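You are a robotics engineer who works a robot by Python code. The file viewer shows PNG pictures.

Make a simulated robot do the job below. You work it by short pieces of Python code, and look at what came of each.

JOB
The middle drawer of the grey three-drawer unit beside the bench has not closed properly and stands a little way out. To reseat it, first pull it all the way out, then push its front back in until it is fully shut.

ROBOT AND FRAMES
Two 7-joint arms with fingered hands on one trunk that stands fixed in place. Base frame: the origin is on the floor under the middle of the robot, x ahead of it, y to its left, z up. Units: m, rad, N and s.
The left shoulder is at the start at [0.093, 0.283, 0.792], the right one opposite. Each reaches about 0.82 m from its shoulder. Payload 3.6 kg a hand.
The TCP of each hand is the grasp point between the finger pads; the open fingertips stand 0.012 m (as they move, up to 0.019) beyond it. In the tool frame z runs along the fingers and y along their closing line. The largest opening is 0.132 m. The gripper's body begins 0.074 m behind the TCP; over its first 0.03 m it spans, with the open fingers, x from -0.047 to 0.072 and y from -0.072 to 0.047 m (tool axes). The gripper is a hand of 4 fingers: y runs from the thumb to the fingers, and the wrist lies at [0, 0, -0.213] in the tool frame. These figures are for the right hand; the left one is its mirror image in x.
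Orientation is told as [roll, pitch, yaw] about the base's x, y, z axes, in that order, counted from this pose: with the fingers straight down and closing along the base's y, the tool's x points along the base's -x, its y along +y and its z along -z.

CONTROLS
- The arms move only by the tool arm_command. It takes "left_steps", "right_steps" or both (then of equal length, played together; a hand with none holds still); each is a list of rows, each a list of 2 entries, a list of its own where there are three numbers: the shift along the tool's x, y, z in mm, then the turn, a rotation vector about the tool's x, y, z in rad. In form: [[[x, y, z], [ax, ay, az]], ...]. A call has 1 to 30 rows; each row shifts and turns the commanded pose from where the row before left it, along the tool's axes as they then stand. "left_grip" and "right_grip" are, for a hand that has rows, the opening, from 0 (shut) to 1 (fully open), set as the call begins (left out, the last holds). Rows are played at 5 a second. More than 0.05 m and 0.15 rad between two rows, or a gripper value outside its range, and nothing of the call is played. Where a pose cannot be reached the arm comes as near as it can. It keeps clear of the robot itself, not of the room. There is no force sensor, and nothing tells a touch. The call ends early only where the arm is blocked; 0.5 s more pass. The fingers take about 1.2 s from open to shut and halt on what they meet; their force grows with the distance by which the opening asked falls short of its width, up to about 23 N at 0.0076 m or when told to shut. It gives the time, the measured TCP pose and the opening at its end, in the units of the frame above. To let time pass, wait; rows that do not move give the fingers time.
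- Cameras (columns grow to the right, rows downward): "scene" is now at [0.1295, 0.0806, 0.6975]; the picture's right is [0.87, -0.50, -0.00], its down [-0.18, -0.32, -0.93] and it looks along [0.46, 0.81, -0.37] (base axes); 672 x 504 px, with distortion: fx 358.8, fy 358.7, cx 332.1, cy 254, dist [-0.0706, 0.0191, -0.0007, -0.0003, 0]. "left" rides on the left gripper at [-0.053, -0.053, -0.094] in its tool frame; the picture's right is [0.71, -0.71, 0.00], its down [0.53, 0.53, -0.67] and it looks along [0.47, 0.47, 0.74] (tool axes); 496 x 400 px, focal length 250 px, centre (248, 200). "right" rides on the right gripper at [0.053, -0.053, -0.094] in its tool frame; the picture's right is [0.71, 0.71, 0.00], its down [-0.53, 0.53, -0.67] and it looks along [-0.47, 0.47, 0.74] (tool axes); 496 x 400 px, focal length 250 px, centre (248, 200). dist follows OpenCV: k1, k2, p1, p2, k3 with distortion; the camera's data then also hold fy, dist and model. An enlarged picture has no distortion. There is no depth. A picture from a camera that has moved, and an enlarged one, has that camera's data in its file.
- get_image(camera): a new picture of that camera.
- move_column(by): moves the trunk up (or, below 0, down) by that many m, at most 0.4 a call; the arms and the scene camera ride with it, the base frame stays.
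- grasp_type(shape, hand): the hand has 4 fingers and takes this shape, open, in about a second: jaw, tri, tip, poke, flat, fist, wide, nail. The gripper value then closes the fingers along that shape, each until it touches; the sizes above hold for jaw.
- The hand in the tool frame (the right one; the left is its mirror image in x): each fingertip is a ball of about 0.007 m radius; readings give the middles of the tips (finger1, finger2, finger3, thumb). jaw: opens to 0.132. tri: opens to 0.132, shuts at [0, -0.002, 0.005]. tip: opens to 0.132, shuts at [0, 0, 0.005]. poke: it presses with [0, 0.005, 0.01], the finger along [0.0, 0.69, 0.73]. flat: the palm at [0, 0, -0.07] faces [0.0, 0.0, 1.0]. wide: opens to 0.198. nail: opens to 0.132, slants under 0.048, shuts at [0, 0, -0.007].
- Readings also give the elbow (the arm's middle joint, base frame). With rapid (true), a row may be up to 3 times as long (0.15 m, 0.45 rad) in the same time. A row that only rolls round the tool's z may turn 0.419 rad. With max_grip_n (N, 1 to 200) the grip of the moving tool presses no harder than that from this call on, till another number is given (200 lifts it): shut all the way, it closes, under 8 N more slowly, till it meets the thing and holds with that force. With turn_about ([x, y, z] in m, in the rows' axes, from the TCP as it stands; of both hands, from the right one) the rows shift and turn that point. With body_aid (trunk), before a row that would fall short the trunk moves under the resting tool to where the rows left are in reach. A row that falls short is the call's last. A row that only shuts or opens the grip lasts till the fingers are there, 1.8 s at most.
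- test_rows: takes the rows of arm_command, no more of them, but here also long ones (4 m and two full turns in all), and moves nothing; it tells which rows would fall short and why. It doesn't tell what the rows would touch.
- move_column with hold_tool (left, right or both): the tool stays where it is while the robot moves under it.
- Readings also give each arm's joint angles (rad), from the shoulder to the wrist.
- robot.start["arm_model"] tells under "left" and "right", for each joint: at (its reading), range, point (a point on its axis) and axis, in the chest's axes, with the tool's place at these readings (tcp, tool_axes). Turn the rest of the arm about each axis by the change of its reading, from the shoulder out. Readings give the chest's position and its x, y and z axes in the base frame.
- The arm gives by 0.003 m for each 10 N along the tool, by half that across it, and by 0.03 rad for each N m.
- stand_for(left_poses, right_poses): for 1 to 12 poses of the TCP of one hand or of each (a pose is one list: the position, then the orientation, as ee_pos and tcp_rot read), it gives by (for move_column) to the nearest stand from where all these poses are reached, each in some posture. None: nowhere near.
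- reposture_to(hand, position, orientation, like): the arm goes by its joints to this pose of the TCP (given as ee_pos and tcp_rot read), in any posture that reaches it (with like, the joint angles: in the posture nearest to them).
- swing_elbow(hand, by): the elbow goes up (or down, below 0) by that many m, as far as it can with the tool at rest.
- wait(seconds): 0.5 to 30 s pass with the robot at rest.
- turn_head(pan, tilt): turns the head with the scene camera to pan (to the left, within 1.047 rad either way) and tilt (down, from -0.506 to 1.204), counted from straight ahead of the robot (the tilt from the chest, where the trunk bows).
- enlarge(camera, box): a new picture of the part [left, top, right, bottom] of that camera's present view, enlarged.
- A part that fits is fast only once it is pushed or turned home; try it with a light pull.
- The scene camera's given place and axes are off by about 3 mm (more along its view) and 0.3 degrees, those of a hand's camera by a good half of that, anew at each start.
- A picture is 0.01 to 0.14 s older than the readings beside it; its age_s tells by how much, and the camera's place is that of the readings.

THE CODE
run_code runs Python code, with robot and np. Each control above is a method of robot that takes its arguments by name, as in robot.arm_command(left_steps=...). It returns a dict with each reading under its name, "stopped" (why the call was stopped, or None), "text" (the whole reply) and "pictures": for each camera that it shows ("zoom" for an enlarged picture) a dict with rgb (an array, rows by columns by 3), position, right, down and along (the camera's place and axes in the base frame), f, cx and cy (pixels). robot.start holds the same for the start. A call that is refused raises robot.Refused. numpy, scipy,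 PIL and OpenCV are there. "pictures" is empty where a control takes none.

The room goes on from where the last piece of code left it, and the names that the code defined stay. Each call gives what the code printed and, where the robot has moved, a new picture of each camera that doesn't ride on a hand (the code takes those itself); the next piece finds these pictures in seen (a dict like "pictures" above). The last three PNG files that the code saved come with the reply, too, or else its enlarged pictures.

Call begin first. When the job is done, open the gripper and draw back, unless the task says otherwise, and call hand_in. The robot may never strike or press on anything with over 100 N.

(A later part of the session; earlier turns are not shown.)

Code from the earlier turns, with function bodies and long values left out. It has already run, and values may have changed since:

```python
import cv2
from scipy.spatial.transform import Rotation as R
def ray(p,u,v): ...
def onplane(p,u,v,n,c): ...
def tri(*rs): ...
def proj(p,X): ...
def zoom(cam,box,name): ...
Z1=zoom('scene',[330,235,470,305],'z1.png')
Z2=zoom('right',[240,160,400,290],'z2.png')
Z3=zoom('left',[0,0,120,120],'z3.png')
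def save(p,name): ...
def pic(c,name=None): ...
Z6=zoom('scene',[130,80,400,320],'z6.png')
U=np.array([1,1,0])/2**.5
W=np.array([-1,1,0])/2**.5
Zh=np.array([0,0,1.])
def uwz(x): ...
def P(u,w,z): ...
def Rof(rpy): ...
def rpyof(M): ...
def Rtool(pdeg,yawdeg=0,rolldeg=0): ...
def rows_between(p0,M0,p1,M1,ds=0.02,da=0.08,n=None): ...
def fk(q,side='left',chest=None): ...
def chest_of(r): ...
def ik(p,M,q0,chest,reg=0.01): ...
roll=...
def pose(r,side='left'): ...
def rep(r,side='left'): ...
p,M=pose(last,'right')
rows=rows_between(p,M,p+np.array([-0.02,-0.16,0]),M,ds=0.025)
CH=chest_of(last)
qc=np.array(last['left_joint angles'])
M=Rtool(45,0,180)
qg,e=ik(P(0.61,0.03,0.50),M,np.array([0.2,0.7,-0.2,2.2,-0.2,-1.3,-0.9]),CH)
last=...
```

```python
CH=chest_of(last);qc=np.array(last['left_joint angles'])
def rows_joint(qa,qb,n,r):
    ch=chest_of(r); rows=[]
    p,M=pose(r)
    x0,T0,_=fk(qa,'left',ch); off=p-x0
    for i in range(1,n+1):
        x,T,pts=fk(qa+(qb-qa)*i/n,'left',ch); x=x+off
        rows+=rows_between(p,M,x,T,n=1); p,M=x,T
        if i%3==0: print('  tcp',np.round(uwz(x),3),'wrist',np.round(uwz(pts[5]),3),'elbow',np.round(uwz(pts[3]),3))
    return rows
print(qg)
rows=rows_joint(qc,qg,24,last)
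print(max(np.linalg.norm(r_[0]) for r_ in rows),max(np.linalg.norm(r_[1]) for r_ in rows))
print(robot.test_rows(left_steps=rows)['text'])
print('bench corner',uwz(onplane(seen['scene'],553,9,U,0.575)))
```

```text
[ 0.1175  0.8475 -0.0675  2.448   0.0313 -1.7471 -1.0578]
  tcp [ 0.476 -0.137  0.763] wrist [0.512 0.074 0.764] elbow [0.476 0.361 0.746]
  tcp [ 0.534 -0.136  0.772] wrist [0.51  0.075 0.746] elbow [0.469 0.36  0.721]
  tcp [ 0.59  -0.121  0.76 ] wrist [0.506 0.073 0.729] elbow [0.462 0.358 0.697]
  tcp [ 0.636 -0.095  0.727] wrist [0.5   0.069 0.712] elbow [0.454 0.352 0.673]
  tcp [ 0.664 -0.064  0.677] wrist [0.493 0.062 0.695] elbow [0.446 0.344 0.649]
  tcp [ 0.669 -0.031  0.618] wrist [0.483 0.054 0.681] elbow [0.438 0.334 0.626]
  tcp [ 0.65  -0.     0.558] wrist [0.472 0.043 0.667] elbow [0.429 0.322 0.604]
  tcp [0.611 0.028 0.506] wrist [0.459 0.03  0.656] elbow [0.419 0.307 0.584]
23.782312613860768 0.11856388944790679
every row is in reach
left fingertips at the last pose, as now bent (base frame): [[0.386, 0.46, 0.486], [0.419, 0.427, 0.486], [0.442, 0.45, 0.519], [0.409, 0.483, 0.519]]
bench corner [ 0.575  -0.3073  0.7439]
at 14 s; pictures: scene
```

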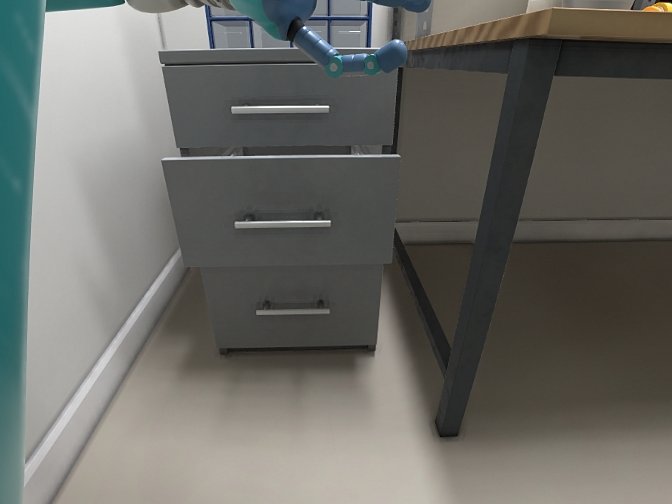

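```python
for k in range(0,24,6):
    last=robot.arm_command(left_steps=rows[k:k+6]);rep(last)
    if last['stopped'] or uwz(np.array(last['left_elbow']))[1]>0.375: break
L=pic('left','left.png')
```

```text
t 15.4 stop None left uwz [ 0.5343 -0.1355  0.7705] z-axis [ 0.1101 -0.987   0.1173] grip 0.0534 
 q [-0.094, 1.316, 0.346, 2.449, -0.538, -0.068, -1.019] elbow [0.4694 0.3603 0.7268] chest [0.073, 0.0002, 0.8012]
  ["left joints allow a turn about the tool's z of: [2.967, -6.109]"]
t 17.0 stop None left uwz [ 0.6353 -0.0944  0.7258] z-axis [ 0.6372 -0.7671  0.075 ] grip 0.0534 
 q [-0.042, 1.234, 0.182, 2.449, -0.38, -0.658, -0.956] elbow [0.4642 0.356  0.6965] chest [0.073, 0.0002, 0.8012]
  ["left joints allow a turn about the tool's z of: [2.793, -5.061]"]
t 18.7 stop None left uwz [ 0.6693 -0.0314  0.6178] z-axis [ 0.8681 -0.3969 -0.2981] grip 0.0534 
 q [0.04, 1.133, 0.021, 2.45, -0.133, -1.204, -0.935] elbow [0.458  0.3408 0.6616] chest [0.073, 0.0002, 0.8012]
  ["left joints allow a turn about the tool's z of: [2.793, -3.142]"]
t 20.3 stop None left uwz [0.6111 0.029  0.506 ] z-axis [ 0.7093  0.0028 -0.7049] grip 0.0534 
 q [0.134, 0.979, -0.134, 2.452, 0.098, -1.747, -0.918] elbow [0.4474 0.3143 0.6122] chest [0.073, 0.0002, 0.8012]
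  ["left joints allow a turn about the tool's z of: [2.793, -2.793]"]
at 20 s; pictures: scene, left.png
```

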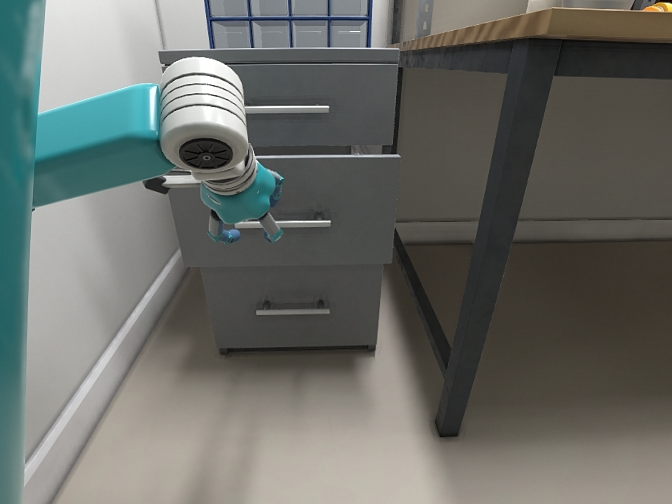

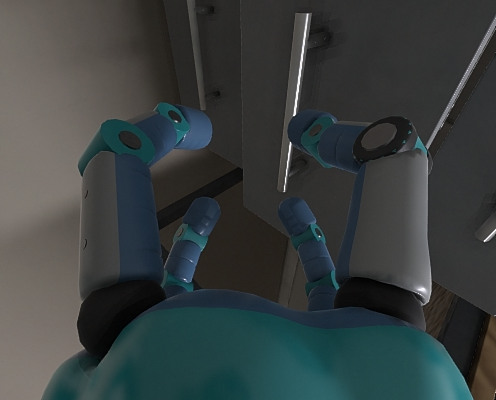

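```python
L1=L
ZL=zoom('left',[240,0,360,210],'zl.png')
last=robot.move_column(by=0.1,hold_tool='left');rep(last);rep(last,'right');print(last['chest axes'],last['trunk travel left (down, up)'])
p,M=pose(last)
M1=Rtool(45,0,180)
a=P(0.70,0.004,0.47);b=P(0.752,0.004,0.42);c=P(0.36,0.004,0.42)
rows=rows_between(p,M,a,M1,n=4)+rows_between(a,M1,b,M1,n=2)+rows_between(b,M1,c,M1,n=20)
print(robot.test_rows(left_steps=rows)['text'])
```

```text
{'position': array([0.3113, 0.459 , 0.5718]), 'right': array([0.4991, 0.4993, 0.7083]), 'down': array([ 0.191 , -0.8606,  0.4721]), 'along': array([ 0.8452, -0.1003, -0.525 ]), 'f': 475.3, 'cx': 149.0, 'cy': 381.0, 'age_s': 0.026}
t 22.5 stop None left uwz [0.6104 0.0288 0.5045] z-axis [ 0.708   0.0011 -0.7062] grip 0.0534 
 q [0.073, 0.853, -0.375, 2.129, -0.094, -1.489, -0.866] elbow [0.4083 0.3148 0.6787] chest [0.0467, 0.0002, 0.8974]
t 22.5 stop None right uwz [ 0.2198 -0.3321  0.7706] z-axis [ 0.0014 -0.0014 -1.    ] grip 0.1317 
 q [1.653, 0.707, -0.988, 2.033, 1.672, -1.806, 0.108] elbow [ 0.0211 -0.5303  0.9144] chest [0.0467, 0.0002, 0.8974]
[[0.976, 0.0, -0.2176], [0.0, 1.0, -0.0001], [0.2176, 0.0001, 0.976]] [-0.175, 0.501]
every row is in reach
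left fingertips at the last pose, as now bent (base frame): [[0.226, 0.265, 0.401], [0.259, 0.232, 0.401], [0.282, 0.255, 0.434], [0.249, 0.288, 0.434]]
at 22 s; pictures: scene, zl.png
```

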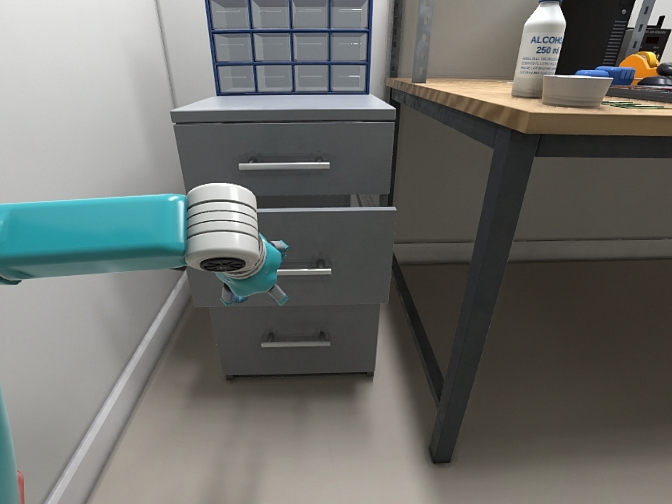

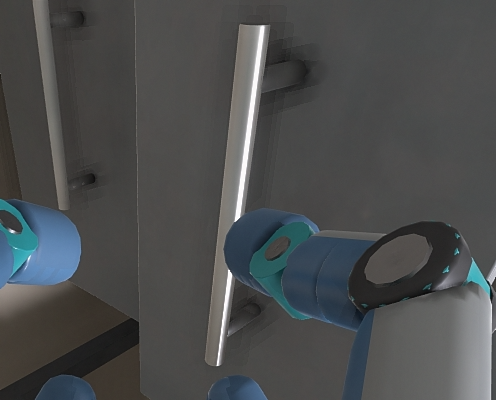

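```python
hl2,e=tri(ray(Z1,97,241),ray(Z3,154,293),ray(Z6,238,389),ray(ZL,254,25));print(uwz(hl2),e)
hr2,e=tri(ray(Z1,557,290),ray(Z2,241,303),ray(Z6,437,382),ray(ZL,214,364));print(uwz(hr2),e)
print('post bases',uwz(tri(ray(Z1,166,207),ray(ZL,300,73))[0]),uwz(tri(ray(Z1,499,238),ray(ZL,253,311))[0]))
def goto(p1,M1,ds=0.015,da=0.06,grip=None,n=None,**kw):
    global last
    p,M=pose(last)
    rows=rows_between(p,M,p1,M1,ds=ds,da=da,n=n)
    for k in range(0,len(rows),30):
        a=dict(left_steps=rows[k:k+30],**kw)
        if grip is not None: a['left_grip']=grip
        last=robot.arm_command(**a)
        if last['stopped']: break
    rep(last); return last
bar=P(0.738,0.004,0.433)
goto(bar-0.05*M1[:,2],M1,grip=0.34)
print(last['left_fingertips'])
L2=pic('left','left.png')
ZL2=zoom('left',[150,30,370,260],'zl.png')
```

```text
[0.732  0.0865 0.4365] [0.0032845779288366212, 0.0019293902151937498, 0.0024833864905568583, 0.004686050819610356]
[ 0.7297 -0.0805  0.4389] [0.003499006915758951, 0.0024332883563705074, 0.002931125264342304, 0.00406623897852424]
post bases [0.7647 0.0668 0.4414] [ 0.7641 -0.0591  0.4409]
t 24.9 stop None left uwz [0.7031 0.0033 0.4694] z-axis [ 0.708   0.0011 -0.7062] grip 0.0442 
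 q [0.272, 0.831, -0.379, 1.735, -0.007, -1.258, -0.932] elbow [0.4405 0.2665 0.6776] chest [0.0466, 0.0001, 0.8974]
  ["left joints allow a turn about the tool's z of: [3.491, -3.316]"]
[[-0.0291, 0.0003, 0.0061], [0.0, 0.0293, 0.0051], [0.0294, -0.0004, 0.0047], [0.0004, -0.029, 0.0047]]
{'position': array([0.3944, 0.5085, 0.5357]), 'right': array([0.4985, 0.5005, 0.7078]), 'down': array([ 0.1925, -0.86  ,  0.4725]), 'along': array([ 0.8452, -0.0994, -0.5251]), 'f': 434.0, 'cx': 227.1, 'cy': 295.7, 'age_s': 0.048}
at 25 s; pictures: scene, left.png, zl.png
```

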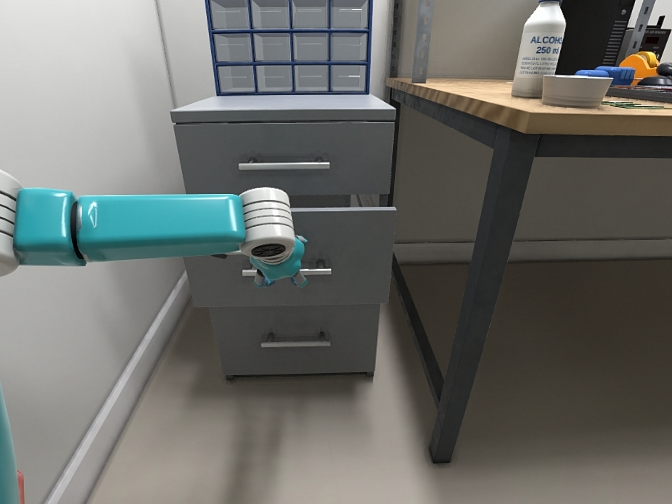

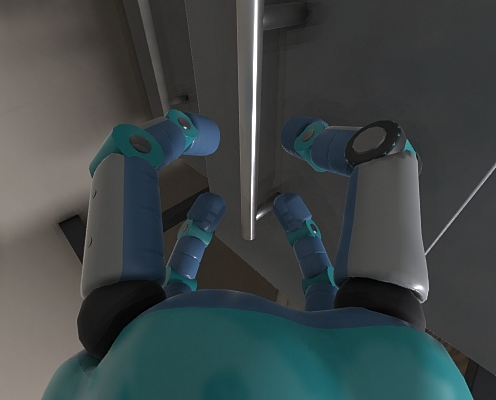

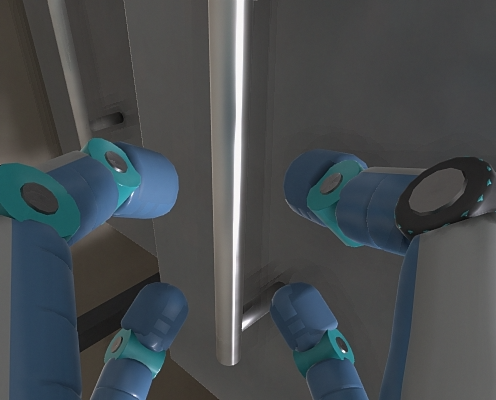

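```python
def plane(p,a,b):
    o,d1=ray(p,*a);_,d2=ray(p,*b);n=np.cross(d1,d2);n/=np.linalg.norm(n);return n,n@o
pl=[plane(ZL,(254,25),(214,364)),plane(ZL2,(229.5,0),(228,362)),plane(Z3,(8,0),(154,293)),plane(Z1,(97,241),(557,290))]
for idx in ([0,1],[0,1,2],[0,1,2,3]):
  for w in (-0.07,0,0.07):
    A_=np.array([[pl[i][0]@U,pl[i][0][2]] for i in idx]);b_=np.array([pl[i][1]-w*pl[i][0]@W for i in idx])
    print(idx,w,np.linalg.lstsq(A_,b_,rcond=None)[0])
x,e=tri(ray(ZL,214,364),ray(ZL2,228,363));print('far end',uwz(x),e)
x,e=tri(ray(ZL,298,73),ray(L2,303,13));print('near post base',uwz(x),e)
x,e=tri(ray(ZL,262,78),ray(L2,263,17));print('near post at bar',uwz(x),e)
x,e=tri(ray(L1,243,206),ray(L2,217,238));print('corner?',uwz(x),e)
# bar width
for p_,a_,b_ in ((ZL2,(208,0),(251,0)),(ZL2,(217,355),(239,355)),(ZL,(239,26),(270,26))):
    for u in (0.73,0.738):
        x1=onplane(p_,(a_[0]+b_[0])/2,a_[1],U,u);d=(x1-p_['position'])@p_['along'];print(u,uwz(x1),(b_[0]-a_[0])/p_['f']*d)
```

```text
[0, 1] -0.07 [0.7376 0.4377]
[0, 1] 0 [0.7379 0.4374]
[0, 1] 0.07 [0.7381 0.4371]
[0, 1, 2] -0.07 [0.7183 0.4527]
[0, 1, 2] 0 [0.7214 0.4502]
[0, 1, 2] 0.07 [0.7245 0.4478]
[0, 1, 2, 3] -0.07 [0.733  0.4372]
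[0, 1, 2, 3] 0 [0.7348 0.436 ]
[0, 1, 2, 3] 0.07 [0.7367 0.4348]
far end [ 0.7365 -0.0879  0.4386] [0.00014077141727613878, 0.00014077141727596127]
near post base [0.7718 0.0654 0.4417] [0.0013668034720870292, 0.0013668034720872586]
near post at bar [0.7416 0.0665 0.442 ] [0.00048773721006713927, 0.0004877372100670942]
corner? [ 0.7771 -0.2142  0.3292] [0.0019915496481169616, 0.0019915496481170782]
0.73 [0.73   0.0634 0.4452] 0.010635169133621258
0.738 [0.738  0.0619 0.4373] 0.011564478780593891
0.73 [ 0.73   -0.0711  0.4452] 0.00999469239398816
0.738 [ 0.738  -0.0843  0.4373] 0.010868036667460435
0.73 [0.73   0.0842 0.4431] 0.011655853462326204
0.738 [0.738  0.0833 0.4375] 0.012159031847335165
at 25 s; pictures: none, as the robot has not moved
```

```python
bar=P(0.737,0.003,0.4355)
goto(bar-0.004*M1[:,2],M1,ds=0.008)
L3=pic('left','left.png')
ZL3=zoom('left',[150,60,370,290],'zl.png')
```

```text
t 26.7 stop None left uwz [0.7349 0.0047 0.4388] z-axis [ 0.7088 -0.0001 -0.7054] grip 0.0442 
 q [0.333, 0.799, -0.401, 1.531, -0.012, -1.114, -0.941] elbow [0.4463 0.2459 0.6708] chest [0.0466, 0.0001, 0.8974]
  ["left joints allow a turn about the tool's z of: [3.491, -3.84]"]
{'position': array([0.4165, 0.529 , 0.505 ]), 'right': array([0.4975, 0.4999, 0.7089]), 'down': array([ 0.1913, -0.8604,  0.4724]), 'along': array([ 0.846 , -0.0993, -0.5237]), 'f': 434.0, 'cx': 227.1, 'cy': 243.5, 'age_s': 0.05}
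at 27 s; pictures: scene, left.png, zl.png
```

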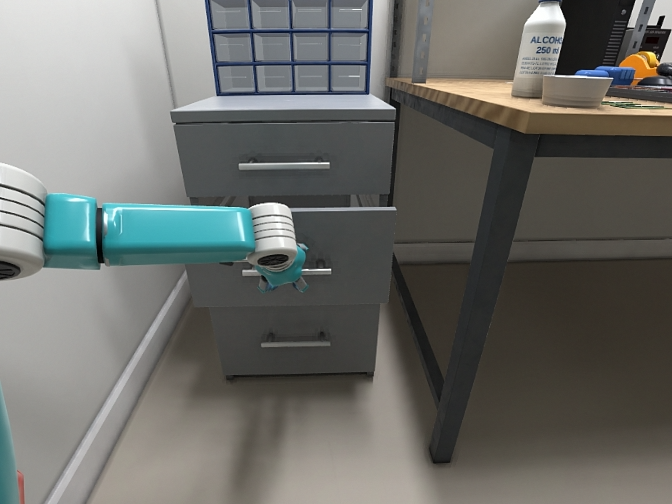

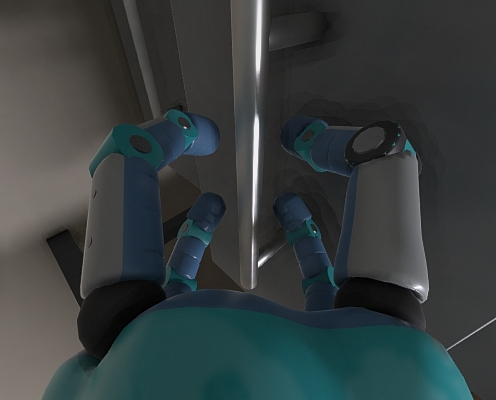

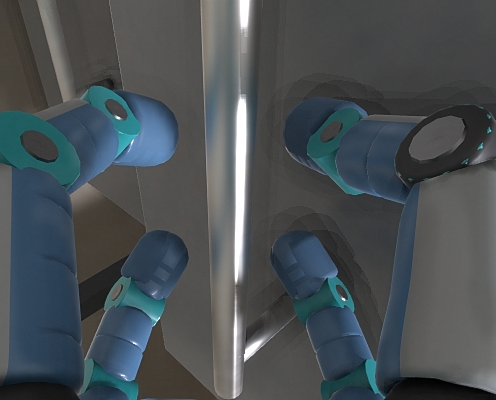

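```python
Z0=[[0,0,0],[0,0,0]]
last=robot.arm_command(left_steps=[Z0]*2,left_grip=0.27);rep(last)
goto(bar+0.0095*M1[:,2],M1,ds=0.005)
pic('left','left0.png')
last=robot.arm_command(left_steps=[Z0]*6,left_grip=0.0);rep(last);print(last['left_fingertips'])
L4=pic('left','left.png')
ZL4=zoom('left',[150,60,370,290],'zl.png')
```

```text
t 27.9 stop None left uwz [0.7344 0.0045 0.4393] z-axis [ 0.7088 -0.0001 -0.7054] grip 0.0345 
 q [0.333, 0.801, -0.4, 1.531, -0.01, -1.114, -0.941] elbow [0.4463 0.2459 0.6708] chest [0.0466, 0.0001, 0.8974]
  ["left joints allow a turn about the tool's z of: [3.491, -3.84]"]
t 29.0 stop None left uwz [0.7437 0.0019 0.4286] z-axis [ 0.7086  0.0038 -0.7056] grip 0.0345 
 q [0.36, 0.784, -0.41, 1.456, -0.016, -1.068, -0.944] elbow [0.4495 0.2378 0.6709] chest [0.0465, 0.0001, 0.8974]
  ["left joints allow a turn about the tool's z of: [3.491, -4.189]"]
t 31.3 stop None left uwz [0.7432 0.0025 0.4293] z-axis [ 0.7089  0.0019 -0.7053] grip 0.0003 
 q [0.361, 0.784, -0.41, 1.456, -0.014, -1.068, -0.944] elbow [0.4495 0.2378 0.6709] chest [0.0466, 0.0002, 0.8974]
  ["left joints allow a turn about the tool's z of: [3.491, -4.189]"]
[[-0.0048, 0.0006, 0.0046], [0.0, 0.0051, 0.006], [0.0049, 0.0003, 0.0061], [-0.0003, -0.0047, 0.0048]]
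{'position': array([0.4245, 0.5355, 0.4952]), 'right': array([0.4991, 0.4997, 0.708 ]), 'down': array([ 0.1921, -0.8604,  0.472 ]), 'along': array([ 0.845 , -0.0996, -0.5254]), 'f': 434.0, 'cx': 227.1, 'cy': 243.5, 'age_s': 0.022}
at 31 s; pictures: scene, left0.png, left.png, zl.png
```

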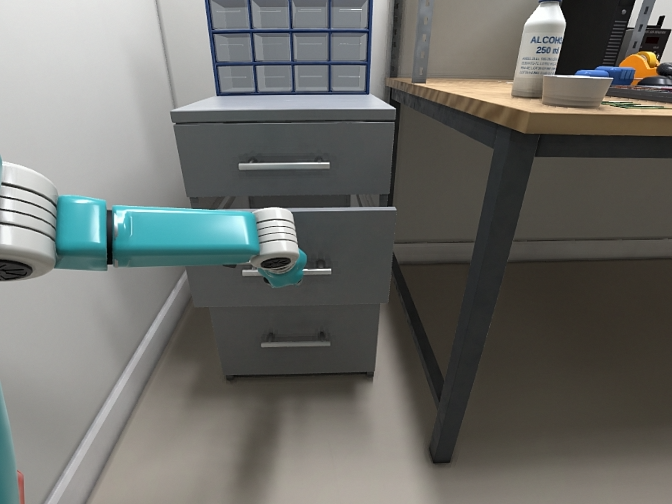

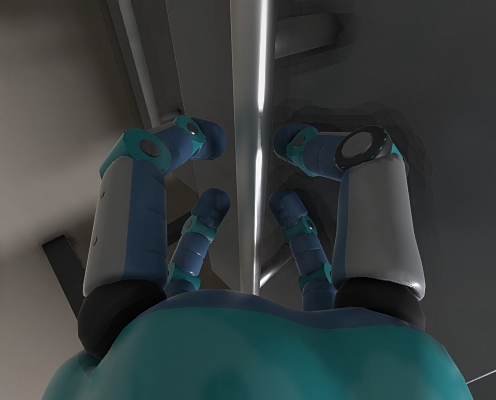

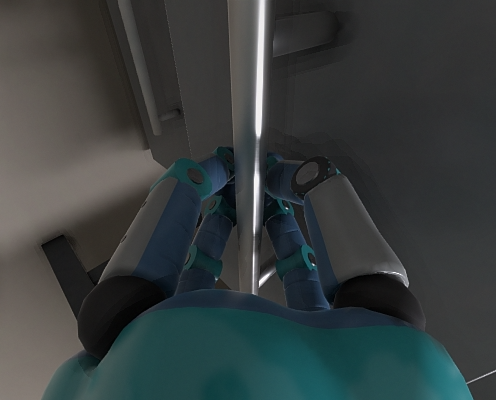

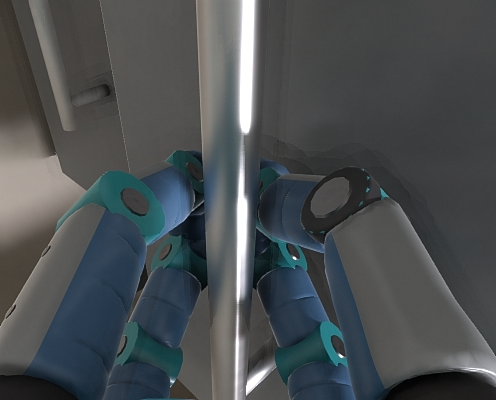

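```python
cmd=pose(last)[0].copy()
def slide(du,step=0.005,dz=0,dw=0):
    global last,cmd
    n=max(1,int(round(max(abs(du),abs(dz),abs(dw))/step)))
    d=P(du,dw,dz)
    row=[list(map(float,MC.T@d/n*1000)),[0,0,0]]
    last=robot.arm_command(left_steps=[row]*n)
    cmd=cmd+d
    p,M=pose(last)
    print('t',last['t'],'cmd',uwz(cmd),'err mm',np.round(uwz(p-cmd)*1000,1),'rot',np.round(uwz(R.from_matrix(M@MC.T).as_rotvec()),3),'grip',last['left_grip_width'],'stop',last['stopped'],'elbow w',round(uwz(np.array(last['left_elbow']))[1],3))
    return uwz(p-cmd)
MC=M1
slide(-0.02,0.004);slide(-0.02,0.004)
print(last['left_fingertips'])
L5=pic('left','left.png')
RR=pic('right','right.png')
```

```text
t 32.6 cmd [0.7232 0.0025 0.4293] err mm [ 2.  -0.6 -0.7] rot [ 0.001 -0.002  0.001] grip 0.0003 stop None elbow w 0.244
t 34.0 cmd [0.7032 0.0025 0.4293] err mm [ 0.5 -0.6 -0.8] rot [-0.003 -0.002 -0.002] grip 0.0003 stop None elbow w 0.251
[[-0.0048, 0.0006, 0.0046], [0.0, 0.0051, 0.006], [0.0049, 0.0003, 0.0061], [-0.0003, -0.0047, 0.0048]]
at 34 s; pictures: scene, left.png, right.png
```

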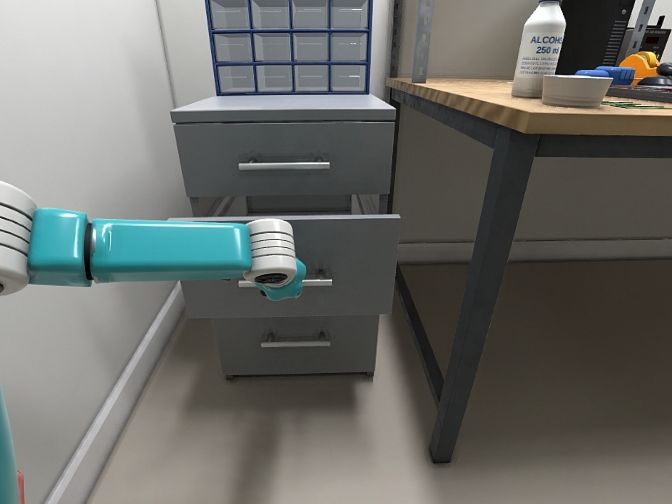

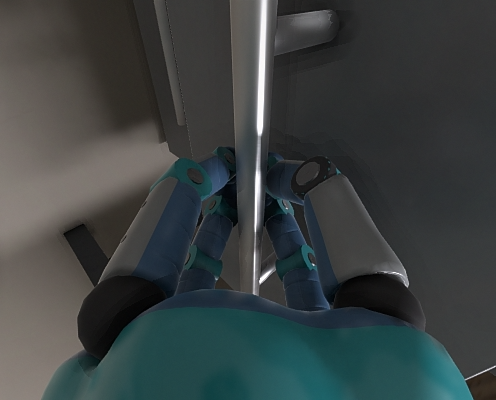

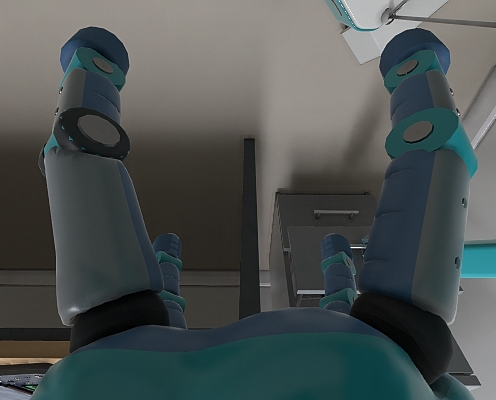

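```python
G0=seen['scene']
ft0=np.array(last['left_fingertips'])
def pull(nsteps,du=-0.01):
    for i in range(nsteps):
        e=slide(du,0.005)
        dft=np.abs(np.array(last['left_fingertips'])-ft0).max()
        p,M=pose(last); rot=np.linalg.norm(R.from_matrix(M@MC.T).as_rotvec())
        if last['stopped'] or np.linalg.norm(e)>0.004 or dft>0.002 or rot>0.02:
            print('resistance',dft,rot,last['left_fingertips']);break
pull(12)
L5=pic('left','left.png')
```

```text
t 34.7 cmd [0.6932 0.0025 0.4293] err mm [ 2.  -0.2 -0.9] rot [ 0.001 -0.002 -0.   ] grip 0.0003 stop None elbow w 0.257
t 35.4 cmd [0.6832 0.0025 0.4293] err mm [ 1.8 -0.8 -0.8] rot [ 0.001 -0.002  0.002] grip 0.0003 stop None elbow w 0.261
t 36.2 cmd [0.6732 0.0025 0.4293] err mm [ 3.3 -1.2 -0.7] rot [ 0.001 -0.002  0.002] grip 0.0003 stop None elbow w 0.263
t 37.0 cmd [0.6632 0.0025 0.4293] err mm [ 2.1 -1.  -1.2] rot [ 0.001 -0.002  0.002] grip 0.0003 stop None elbow w 0.263
t 37.7 cmd [0.6532 0.0025 0.4293] err mm [ 2.5 -0.5 -0.7] rot [ 0.001 -0.002  0.002] grip 0.0003 stop None elbow w 0.267
t 38.4 cmd [0.6432 0.0025 0.4293] err mm [ 1.6  0.6 -0.7] rot [-0.001 -0.002  0.   ] grip 0.0003 stop None elbow w 0.269
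t 39.2 cmd [0.6332 0.0025 0.4293] err mm [ 2.8 -1.6 -0.5] rot [-0.    -0.004  0.001] grip 0.0003 stop None elbow w 0.27
t 39.9 cmd [0.6232 0.0025 0.4293] err mm [ 2.8 -0.3 -0.8] rot [-0.002 -0.002 -0.001] grip 0.0003 stop None elbow w 0.274
t 40.8 cmd [0.6132 0.0025 0.4293] err mm [ 2.7  0.  -0.7] rot [-0.002 -0.002 -0.001] grip 0.0003 stop None elbow w 0.276
t 41.6 cmd [0.6032 0.0025 0.4293] err mm [ 2.9 -1.5 -1.2] rot [-0.002 -0.002 -0.002] grip 0.0003 stop None elbow w 0.275
t 42.4 cmd [0.5932 0.0025 0.4293] err mm [ 3.   0.2 -1.5] rot [ 0.    -0.001 -0.001] grip 0.0003 stop None elbow w 0.278
t 43.1 cmd [0.5832 0.0025 0.4293] err mm [ 2.7 -0.1 -1.7] rot [ 0.    -0.001 -0.001] grip 0.0003 stop None elbow w 0.282
at 43 s; pictures: scene, left.png
```

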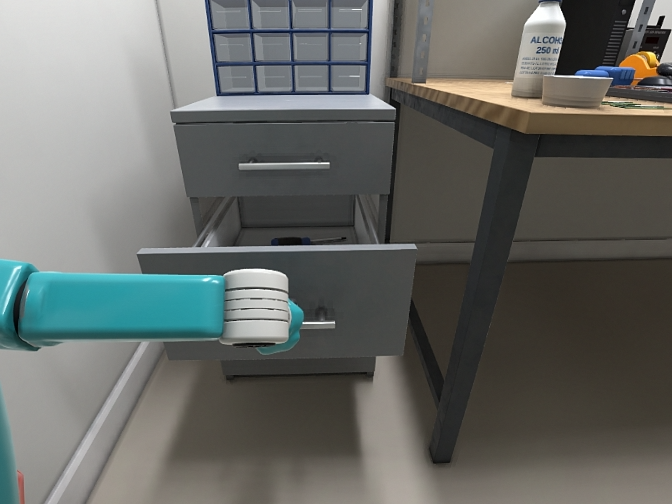

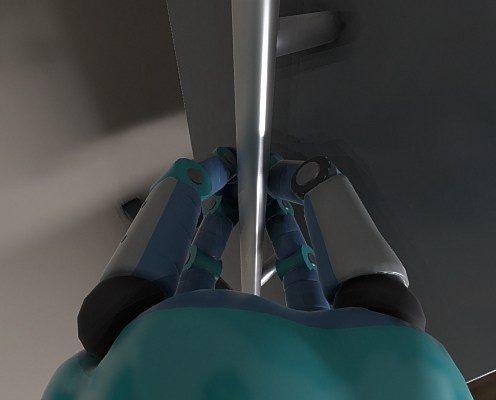

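```python
def pull(nsteps,du=-0.01,lim=0.0048):
    for i in range(nsteps):
        e=slide(du,0.005)
        dft=np.abs(np.array(last['left_fingertips'])-ft0).max()
        p,M=pose(last); rot=np.linalg.norm(R.from_matrix(M@MC.T).as_rotvec())
        if last['stopped'] or np.linalg.norm(e)>lim or dft>0.002 or rot>0.015:
            print('resistance',dft,rot,last['left_fingertips']);break
pull(10)
rep(last)
L5=pic('left','left.png')
```

```text
t 43.8 cmd [0.5732 0.0025 0.4293] err mm [ 1.4 -0.5 -0.7] rot [-0.001  0.    -0.002] grip 0.0003 stop None elbow w 0.282
t 44.6 cmd [0.5632 0.0025 0.4293] err mm [ 2.4 -0.6 -0.9] rot [ 0.    -0.001 -0.001] grip 0.0003 stop None elbow w 0.285
t 45.3 cmd [0.5532 0.0025 0.4293] err mm [ 0.8  0.4 -1.4] rot [ 0.    -0.001 -0.001] grip 0.0003 stop None elbow w 0.282
t 46.0 cmd [0.5432 0.0025 0.4293] err mm [ 3.2 -0.2 -2.5] rot [-0.001  0.    -0.002] grip 0.0003 stop None elbow w 0.287
t 46.7 cmd [0.5332 0.0025 0.4293] err mm [ 3.   0.1 -0.6] rot [-0.001  0.    -0.002] grip 0.0003 stop None elbow w 0.287
t 47.4 cmd [0.5232 0.0025 0.4293] err mm [ 1.9  0.1 -0.4] rot [-0.001  0.    -0.002] grip 0.0003 stop None elbow w 0.287
t 48.2 cmd [0.5132 0.0025 0.4293] err mm [ 3.2 -0.2 -1.1] rot [-0.001  0.    -0.002] grip 0.0003 stop None elbow w 0.287
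t 48.9 cmd [0.5032 0.0025 0.4293] err mm [ 2.6 -0.6 -1.7] rot [-0.001  0.    -0.002] grip 0.0003 stop None elbow w 0.289
t 49.7 cmd [0.4932 0.0025 0.4293] err mm [ 3.1 -0.7 -1.2] rot [-0.001  0.    -0.002] grip 0.0003 stop None elbow w 0.285
t 50.5 cmd [0.4832 0.0025 0.4293] err mm [ 2.5 -0.1 -2.1] rot [ 0.    -0.001 -0.001] grip 0.0003 stop None elbow w 0.29
t 50.5 stop None left uwz [0.4856 0.0024 0.4272] z-axis [ 0.708  -0.0003 -0.7062] grip 0.0003 
 q [-0.003, 0.569, -0.66, 2.054, -0.503, -1.529, -0.744] elbow [0.3283 0.2896 0.6257] chest [0.0464, 0.0001, 0.8974]
  ["left joints allow a turn about the tool's z of: [3.84, -2.443]"]
at 51 s; pictures: scene, left.png
```

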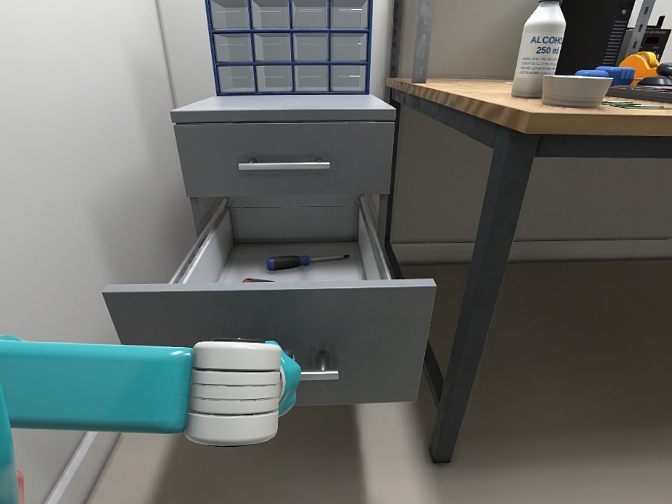

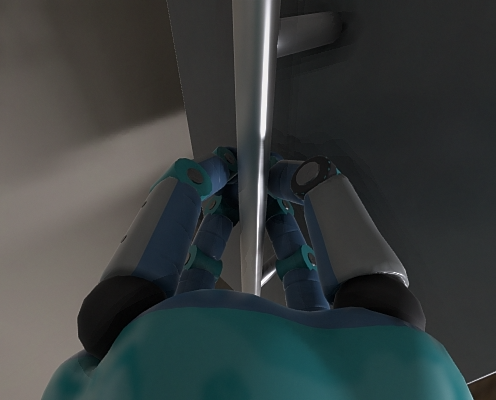

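```python
pull(10,du=-0.007)
rep(last)
L5=pic('left','left.png')
```

```text
t 51.1 cmd [0.4762 0.0025 0.4293] err mm [ 1.5  0.6 -2. ] rot [-0.001  0.    -0.002] grip 0.0003 stop None elbow w 0.292
t 51.6 cmd [0.4692 0.0025 0.4293] err mm [ 3.5  0.6 -2.6] rot [-0.001  0.    -0.002] grip 0.0003 stop None elbow w 0.287
t 52.1 cmd [0.4622 0.0025 0.4293] err mm [ 2.5  0.4 -1.3] rot [-0.001  0.    -0.002] grip 0.0003 stop None elbow w 0.289
t 52.6 cmd [0.4552 0.0025 0.4293] err mm [ 2.1  0.5 -2. ] rot [ 0.    -0.001 -0.001] grip 0.0003 stop None elbow w 0.289
t 53.3 cmd [0.4482 0.0025 0.4293] err mm [ 2.   0.6 -1.5] rot [ 0.    -0.001 -0.001] grip 0.0003 stop None elbow w 0.292
t 53.8 cmd [0.4412 0.0025 0.4293] err mm [ 2.1 -0.1 -1.2] rot [ 0.     0.003 -0.004] grip 0.0003 stop None elbow w 0.289
t 54.3 cmd [0.4342 0.0025 0.4293] err mm [ 3.2 -0.5 -1.9] rot [-0.002 -0.002 -0.   ] grip 0.0003 stop None elbow w 0.292
t 54.9 cmd [0.4272 0.0025 0.4293] err mm [ 2.8  1.1 -1.6] rot [-0.001  0.    -0.002] grip 0.0003 stop None elbow w 0.29
t 55.6 cmd [0.4202 0.0025 0.4293] err mm [ 3.7  0.5 -1.6] rot [-0.001  0.    -0.002] grip 0.0003 stop None elbow w 0.292
t 56.1 cmd [0.4132 0.0025 0.4293] err mm [ 2.5  1.1 -1.8] rot [-0.001  0.    -0.002] grip 0.0003 stop None elbow w 0.291
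t 56.1 stop None left uwz [0.4156 0.0037 0.4275] z-axis [ 0.707  -0.0018 -0.7072] grip 0.0003 
 q [-0.077, 0.48, -0.794, 2.096, -0.674, -1.613, -0.709] elbow [0.2869 0.2913 0.616 ] chest [0.0463, 0.0001, 0.8974]
  ["left joints allow a turn about the tool's z of: [4.014, -2.618]"]
at 56 s; pictures: scene, left.png
```

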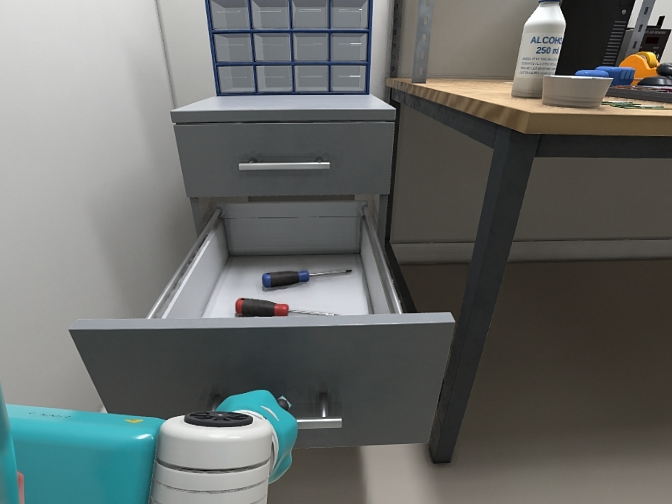

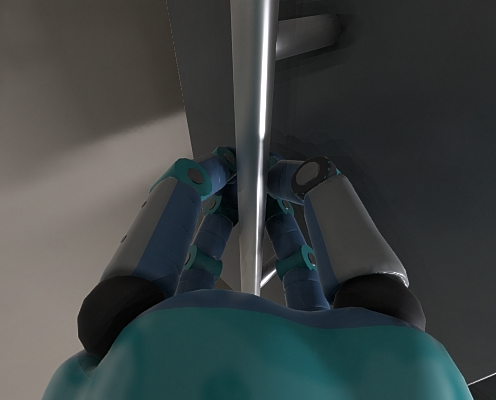

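```python
G=seen['scene']
for z in (0.50,0.52):print(z,uwz(onplane(G,222,204,Zh,z)),uwz(onplane(G,362,202,Zh,z)))
print('front',uwz(onplane(G,69,329,Zh,0.54)),uwz(onplane(G,455,321,Zh,0.54)))
row=[list(map(float,MC.T@P(-0.01,0,0)*1000)),[0,0,0]]
print(robot.test_rows(left_steps=[row]*14)['text'])
Zg=zoom('scene',[150,160,430,330],'zg.png')
```

```text
0.5 [0.9301 0.1643 0.5   ] [ 0.9295 -0.1577  0.5   ]
0.52 [0.8761 0.1487 0.52  ] [ 0.8756 -0.151   0.52  ]
front [0.4478 0.2131 0.54  ] [ 0.4492 -0.2059  0.54  ]
every row is in reach
left fingertips at the last pose, as now bent (base frame): [[0.19, 0.2, 0.421], [0.196, 0.196, 0.42], [0.199, 0.199, 0.425], [0.194, 0.204, 0.426]]
{'position': array([0.148 , 0.062 , 0.7898]), 'right': array([ 0.6814, -0.7319, -0.0005]), 'down': array([-0.3501, -0.3253, -0.8784]), 'along': array([ 0.6428,  0.5987, -0.4779]), 'f': 846.5, 'cx': 438.7, 'cy': 274.2, 'age_s': 0.028}
at 56 s; pictures: scene, zg.png
```

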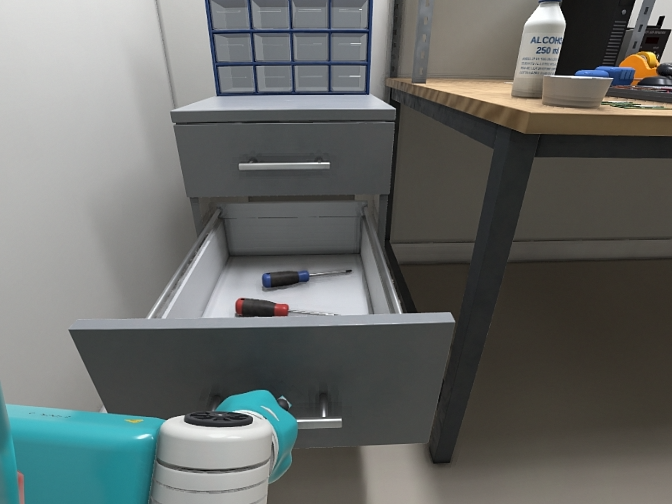

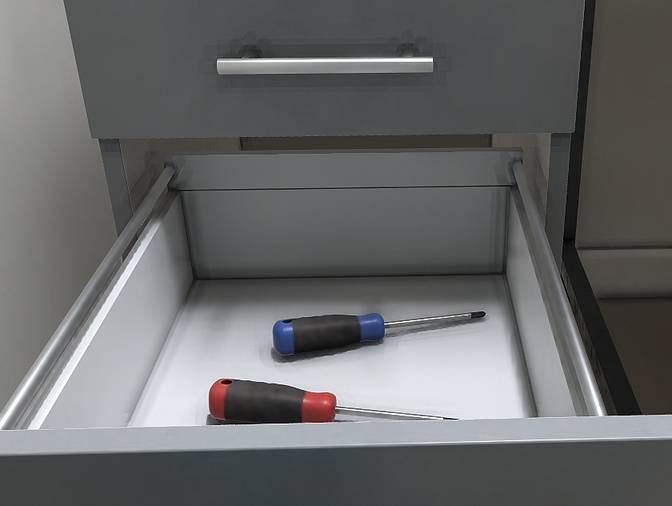

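```python
pull(10,du=-0.005,lim=0.0052)
rep(last)
L5=pic('left','left.png')
```

```text
t 56.6 cmd [0.4082 0.0025 0.4293] err mm [ 3.3  0.6 -1.5] rot [ 0.    -0.001 -0.002] grip 0.0003 stop None elbow w 0.287
t 57.1 cmd [0.4032 0.0025 0.4293] err mm [ 3.6  1.3 -2.3] rot [-0.001  0.    -0.002] grip 0.0003 stop None elbow w 0.29
t 57.6 cmd [0.3982 0.0025 0.4293] err mm [ 2.9  0.  -2.3] rot [-0.001  0.    -0.002] grip 0.0003 stop None elbow w 0.29
t 58.2 cmd [0.3932 0.0025 0.4293] err mm [ 3.7  1.2 -1.3] rot [-0.001  0.    -0.002] grip 0.0003 stop None elbow w 0.289
t 58.7 cmd [0.3882 0.0025 0.4293] err mm [ 3.1  0.8 -3. ] rot [-0.001  0.    -0.002] grip 0.0003 stop None elbow w 0.29
t 59.2 cmd [0.3832 0.0025 0.4293] err mm [ 2.8  0.8 -1.7] rot [-0.001  0.    -0.002] grip 0.0003 stop None elbow w 0.287
t 59.7 cmd [0.3782 0.0025 0.4293] err mm [ 2.9 -0.2 -2.5] rot [-0.001  0.    -0.002] grip 0.0003 stop None elbow w 0.288
t 60.2 cmd [0.3732 0.0025 0.4293] err mm [ 3.6  0.  -1.8] rot [ 0.    -0.001 -0.001] grip 0.0003 stop None elbow w 0.288
t 60.8 cmd [0.3682 0.0025 0.4293] err mm [ 2.8  1.1 -2. ] rot [-0.001  0.    -0.002] grip 0.0003 stop None elbow w 0.289
t 61.2 cmd [0.3632 0.0025 0.4293] err mm [ 4.4  1.3 -1.9] rot [ 0.    -0.001 -0.001] grip 0.0003 stop None elbow w 0.288
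t 61.2 stop None left uwz [0.3676 0.0038 0.4274] z-axis [ 0.708  -0.0003 -0.7062] grip 0.0003 
 q [-0.126, 0.41, -0.897, 2.091, -0.799, -1.66, -0.677] elbow [0.2586 0.2881 0.6119] chest [0.0465, 0.0002, 0.8974]
  ["left joints allow a turn about the tool's z of: [2.793, -2.793]"]
at 61 s; pictures: scene, left.png
```

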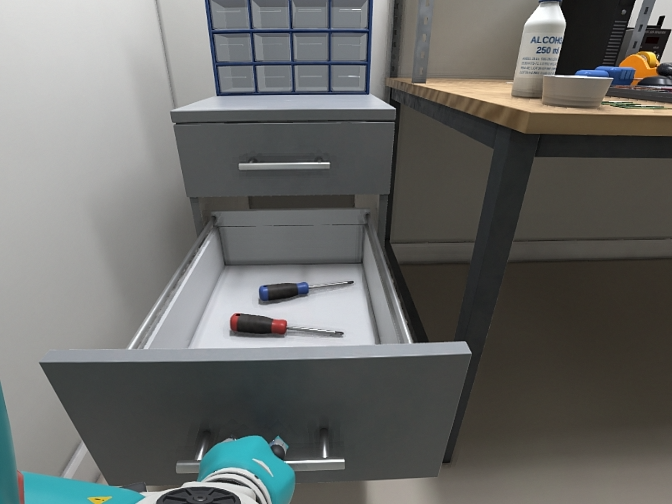

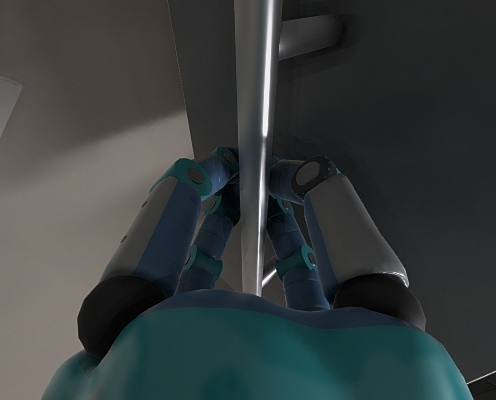

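```python
def shift(a,b,box):
    l,t,r_,bo=box
    A_=cv2.cvtColor(a['rgb'],cv2.COLOR_RGB2GRAY).astype(np.float32);B_=cv2.cvtColor(b['rgb'],cv2.COLOR_RGB2GRAY).astype(np.float32)
    m=14
    res=cv2.matchTemplate(B_[max(t-m,0):bo+m,l-m:r_+m],A_[t:bo,l:r_],cv2.TM_CCOEFF_NORMED)
    _,_,_,(x,y)=cv2.minMaxLoc(res)
    def sub(f,i): return 0.5*(f[i-1]-f[i+1])/(f[i-1]-2*f[i]+f[i+1]) if 0<i<len(f)-1 else 0
    return np.round([x+sub(res[y],x)-m,y+sub(res[:,x],y)-min(m,t)],2)
Gref=seen['scene']
for i in range(6):
    e=slide(-0.003,0.003)
    g=pic('scene')
    dft=np.abs(np.array(last['left_fingertips'])-ft0).max()
    print('   front shift px',shift(Gref,g,(420,330,480,375)),'unit',shift(G0,g,(200,60,400,180)),'dft',round(dft,4))
    if np.linalg.norm(e)>0.0075 or dft>0.002 or last['stopped']: break
print(last['left_fingertips'])
L5=pic('left','left.png')
```

```text
t 61.5 cmd [0.3602 0.0025 0.4293] err mm [ 7.   1.1 -2.2] rot [ 0.002 -0.005  0.001] grip 0.0003 stop None elbow w 0.288
   front shift px [0.02 0.02] unit [ 0.01 -0.  ] dft 0.0014
t 61.9 cmd [0.3572 0.0025 0.4293] err mm [10.   0.9 -2.5] rot [ 0.002 -0.005 -0.001] grip 0.0003 stop None elbow w 0.29
   front shift px [0.06 0.02] unit [ 0.   -0.07] dft 0.0014
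[[-0.0048, 0.0006, 0.0046], [0.0, 0.0051, 0.006], [0.0049, 0.0003, 0.0061], [0.0002, -0.006, 0.0062]]
at 62 s; pictures: scene, left.png
```

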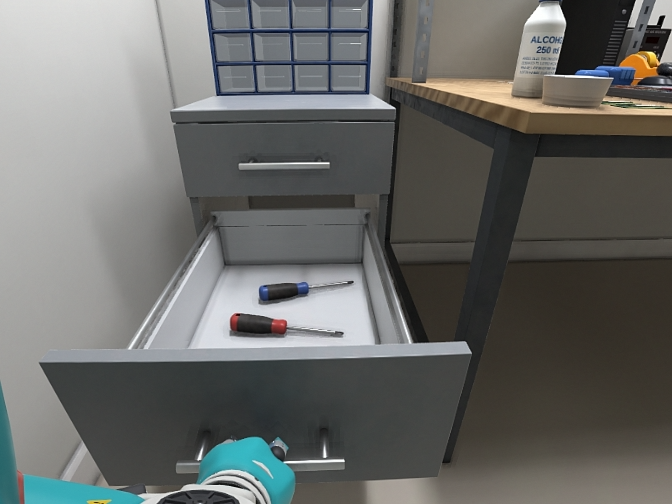

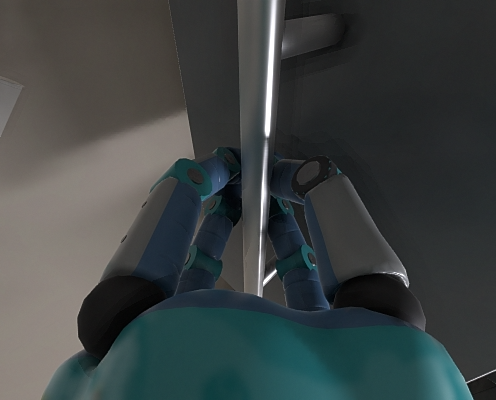

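```python
slide(0.007,0.0035)
last=robot.wait(seconds=0.7);rep(last)
Zfull=zoom('scene',[150,160,430,330],'zg.png')
p,M=pose(last)
back=p-0.035*M1[:,2]; up=P(uwz(back)[0]+0.003,0.003,0.482)
M30=Rtool(30,0,180)
rows=rows_between(p,M,back,M1,n=3)+rows_between(back,M1,up,M1,n=3)+rows_between(up,M1,P(0.56,0.003,0.482),M1,n=8)+rows_between(P(0.56,0.003,0.482),M1,P(0.76,0.003,0.482),M30,n=8)+rows_between(P(0.76,0.003,0.482),M30,P(0.87,0.003,0.482),M30,n=6)
t=robot.test_rows(left_steps=rows)['text'];print(t)
last=robot.arm_command(left_steps=[Z0]*4,left_grip=0.28);rep(last)
pic('left','left0.png')
if 'every row' in t:
    goto(back,M1,ds=0.007)
L5=pic('left','left.png')
print('front shift',shift(Gref,pic('scene'),(420,330,480,375)))
```

```text
t 62.7 cmd [0.3642 0.0025 0.4293] err mm [ 3.2  1.3 -1.6] rot [ 0.002  0.002 -0.002] grip 0.0003 stop None elbow w 0.29
t 63.4 stop None left uwz [0.3675 0.0037 0.4277] z-axis [ 0.7066 -0.0012 -0.7076] grip 0.0003 
 q [-0.126, 0.41, -0.897, 2.091, -0.798, -1.66, -0.679] elbow [0.2589 0.2896 0.6109] chest [0.0465, 0.0002, 0.8974]
{'position': array([0.1481, 0.0621, 0.7898]), 'right': array([ 0.6814, -0.7319, -0.0005]), 'down': array([-0.3503, -0.3255, -0.8783]), 'along': array([ 0.6427,  0.5987, -0.4781]), 'f': 846.5, 'cx': 438.7, 'cy': 274.2, 'age_s': 0.036}
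every row is in reach
left fingertips at the last pose, as now bent (base frame): [[0.612, 0.62, 0.476], [0.618, 0.616, 0.475], [0.62, 0.618, 0.481], [0.614, 0.624, 0.483]]
t 64.9 stop None left uwz [0.3667 0.0031 0.4266] z-axis [ 0.7066 -0.0012 -0.7076] grip 0.037 
 q [-0.127, 0.408, -0.899, 2.089, -0.803, -1.66, -0.675] elbow [0.2554 0.2885 0.6111] chest [0.0463, 0.0001, 0.8974]
  ["left joints allow a turn about the tool's z of: [2.793, -2.793]"]
t 66.6 stop None left uwz [0.3433 0.0047 0.453 ] z-axis [ 0.7066 -0.0012 -0.7076] grip 0.037 
 q [-0.157, 0.38, -0.955, 2.171, -0.874, -1.738, -0.723] elbow [0.2412 0.288  0.6172] chest [0.0464, 0.0001, 0.8974]
  ["left joints allow a turn about the tool's z of: [2.443, -2.967]"]
front shift [-0.01 -0.01]
at 67 s; pictures: scene, zg.png, left0.png, left.png
```

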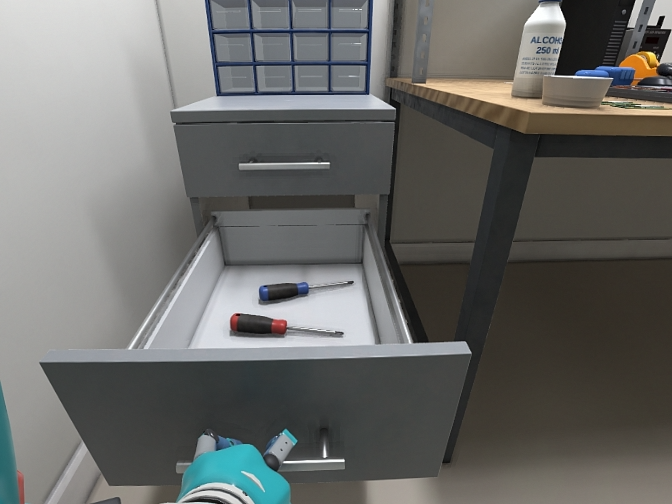

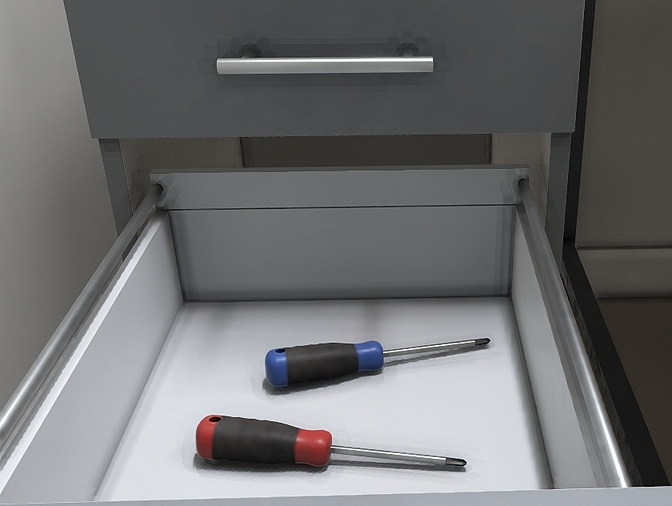

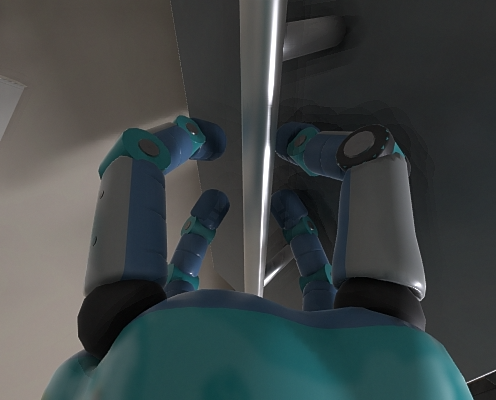

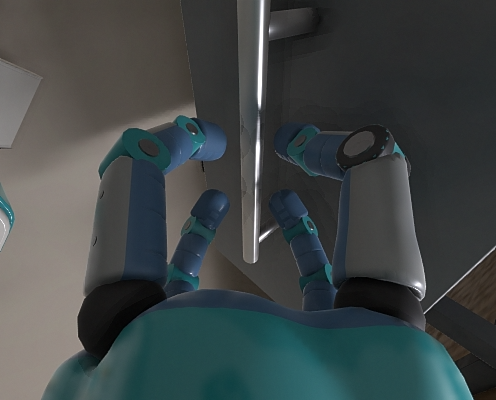

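```python
goto(up,M1,ds=0.008)
last=robot.arm_command(left_steps=[Z0]*4,left_grip=0.0);rep(last)
cmd=pose(last)[0].copy();MC=M1
slide(0.025,0.005)
print('front shift',shift(Gref,pic('scene'),(420,330,480,375)))
for i in range(4):
    slide(0.006,0.003)
    print('front shift',shift(Gref,pic('scene'),(420,330,480,375)))
slide(0.03,0.005)
print(last['left_fingertips'])
L5=pic('left','left.png')
```

```text
t 68.0 stop None left uwz [0.3444 0.0033 0.4823] z-axis [ 0.706  -0.0003 -0.7082] grip 0.037 
 q [-0.239, 0.302, -0.885, 2.262, -0.946, -1.707, -0.878] elbow [0.2092 0.29   0.6141] chest [0.0462, 0.0001, 0.8977]
  ["left joints allow a turn about the tool's z of: [2.269, -2.269]"]
t 70.3 stop None left uwz [0.3442 0.0034 0.4822] z-axis [ 0.7067  0.0008 -0.7075] grip 0.0002 
 q [-0.239, 0.304, -0.885, 2.262, -0.948, -1.707, -0.878] elbow [0.2094 0.2916 0.6148] chest [0.0462, 0.0001, 0.8977]
  ["left joints allow a turn about the tool's z of: [2.269, -2.269]"]
t 71.8 cmd [0.3692 0.0034 0.4822] err mm [ 0.5 -2.1 -0.9] rot [-0.003  0.    -0.003] grip 0.0002 stop None elbow w 0.29
front shift [-0.07  0.19]
t 72.5 cmd [0.3752 0.0034 0.4822] err mm [ 0.3 -1.6 -0.2] rot [-0.001  0.001 -0.002] grip 0.0002 stop None elbow w 0.293
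front shift [-0.08  0.18]
t 73.2 cmd [0.3812 0.0034 0.4822] err mm [-1.  -0.5  0.8] rot [-0.    -0.001 -0.001] grip 0.0002 stop None elbow w 0.29
front shift [-0.11  0.19]
t 73.9 cmd [0.3872 0.0034 0.4822] err mm [-0.4 -1.2 -1.1] rot [0.001 0.002 0.001] grip 0.0002 stop None elbow w 0.292
front shift [-1.89 -3.34]
t 74.6 cmd [0.3932 0.0034 0.4822] err mm [-2.1 -0.4 -0.7] rot [0.001 0.002 0.001] grip 0.0002 stop None elbow w 0.29
front shift [-3.9  -7.18]
t 76.3 cmd [0.4232 0.0034 0.4822] err mm [-1.4 -0.7  1.1] rot [-0.    -0.001  0.002] grip 0.0002 stop None elbow w 0.29
[[-0.0051, 0.0001, 0.0061], [-0.0009, 0.0046, 0.0051], [0.0064, -0.0002, 0.005], [0.0001, -0.0039, 0.0059]]
at 76 s; pictures: scene, left.png
```

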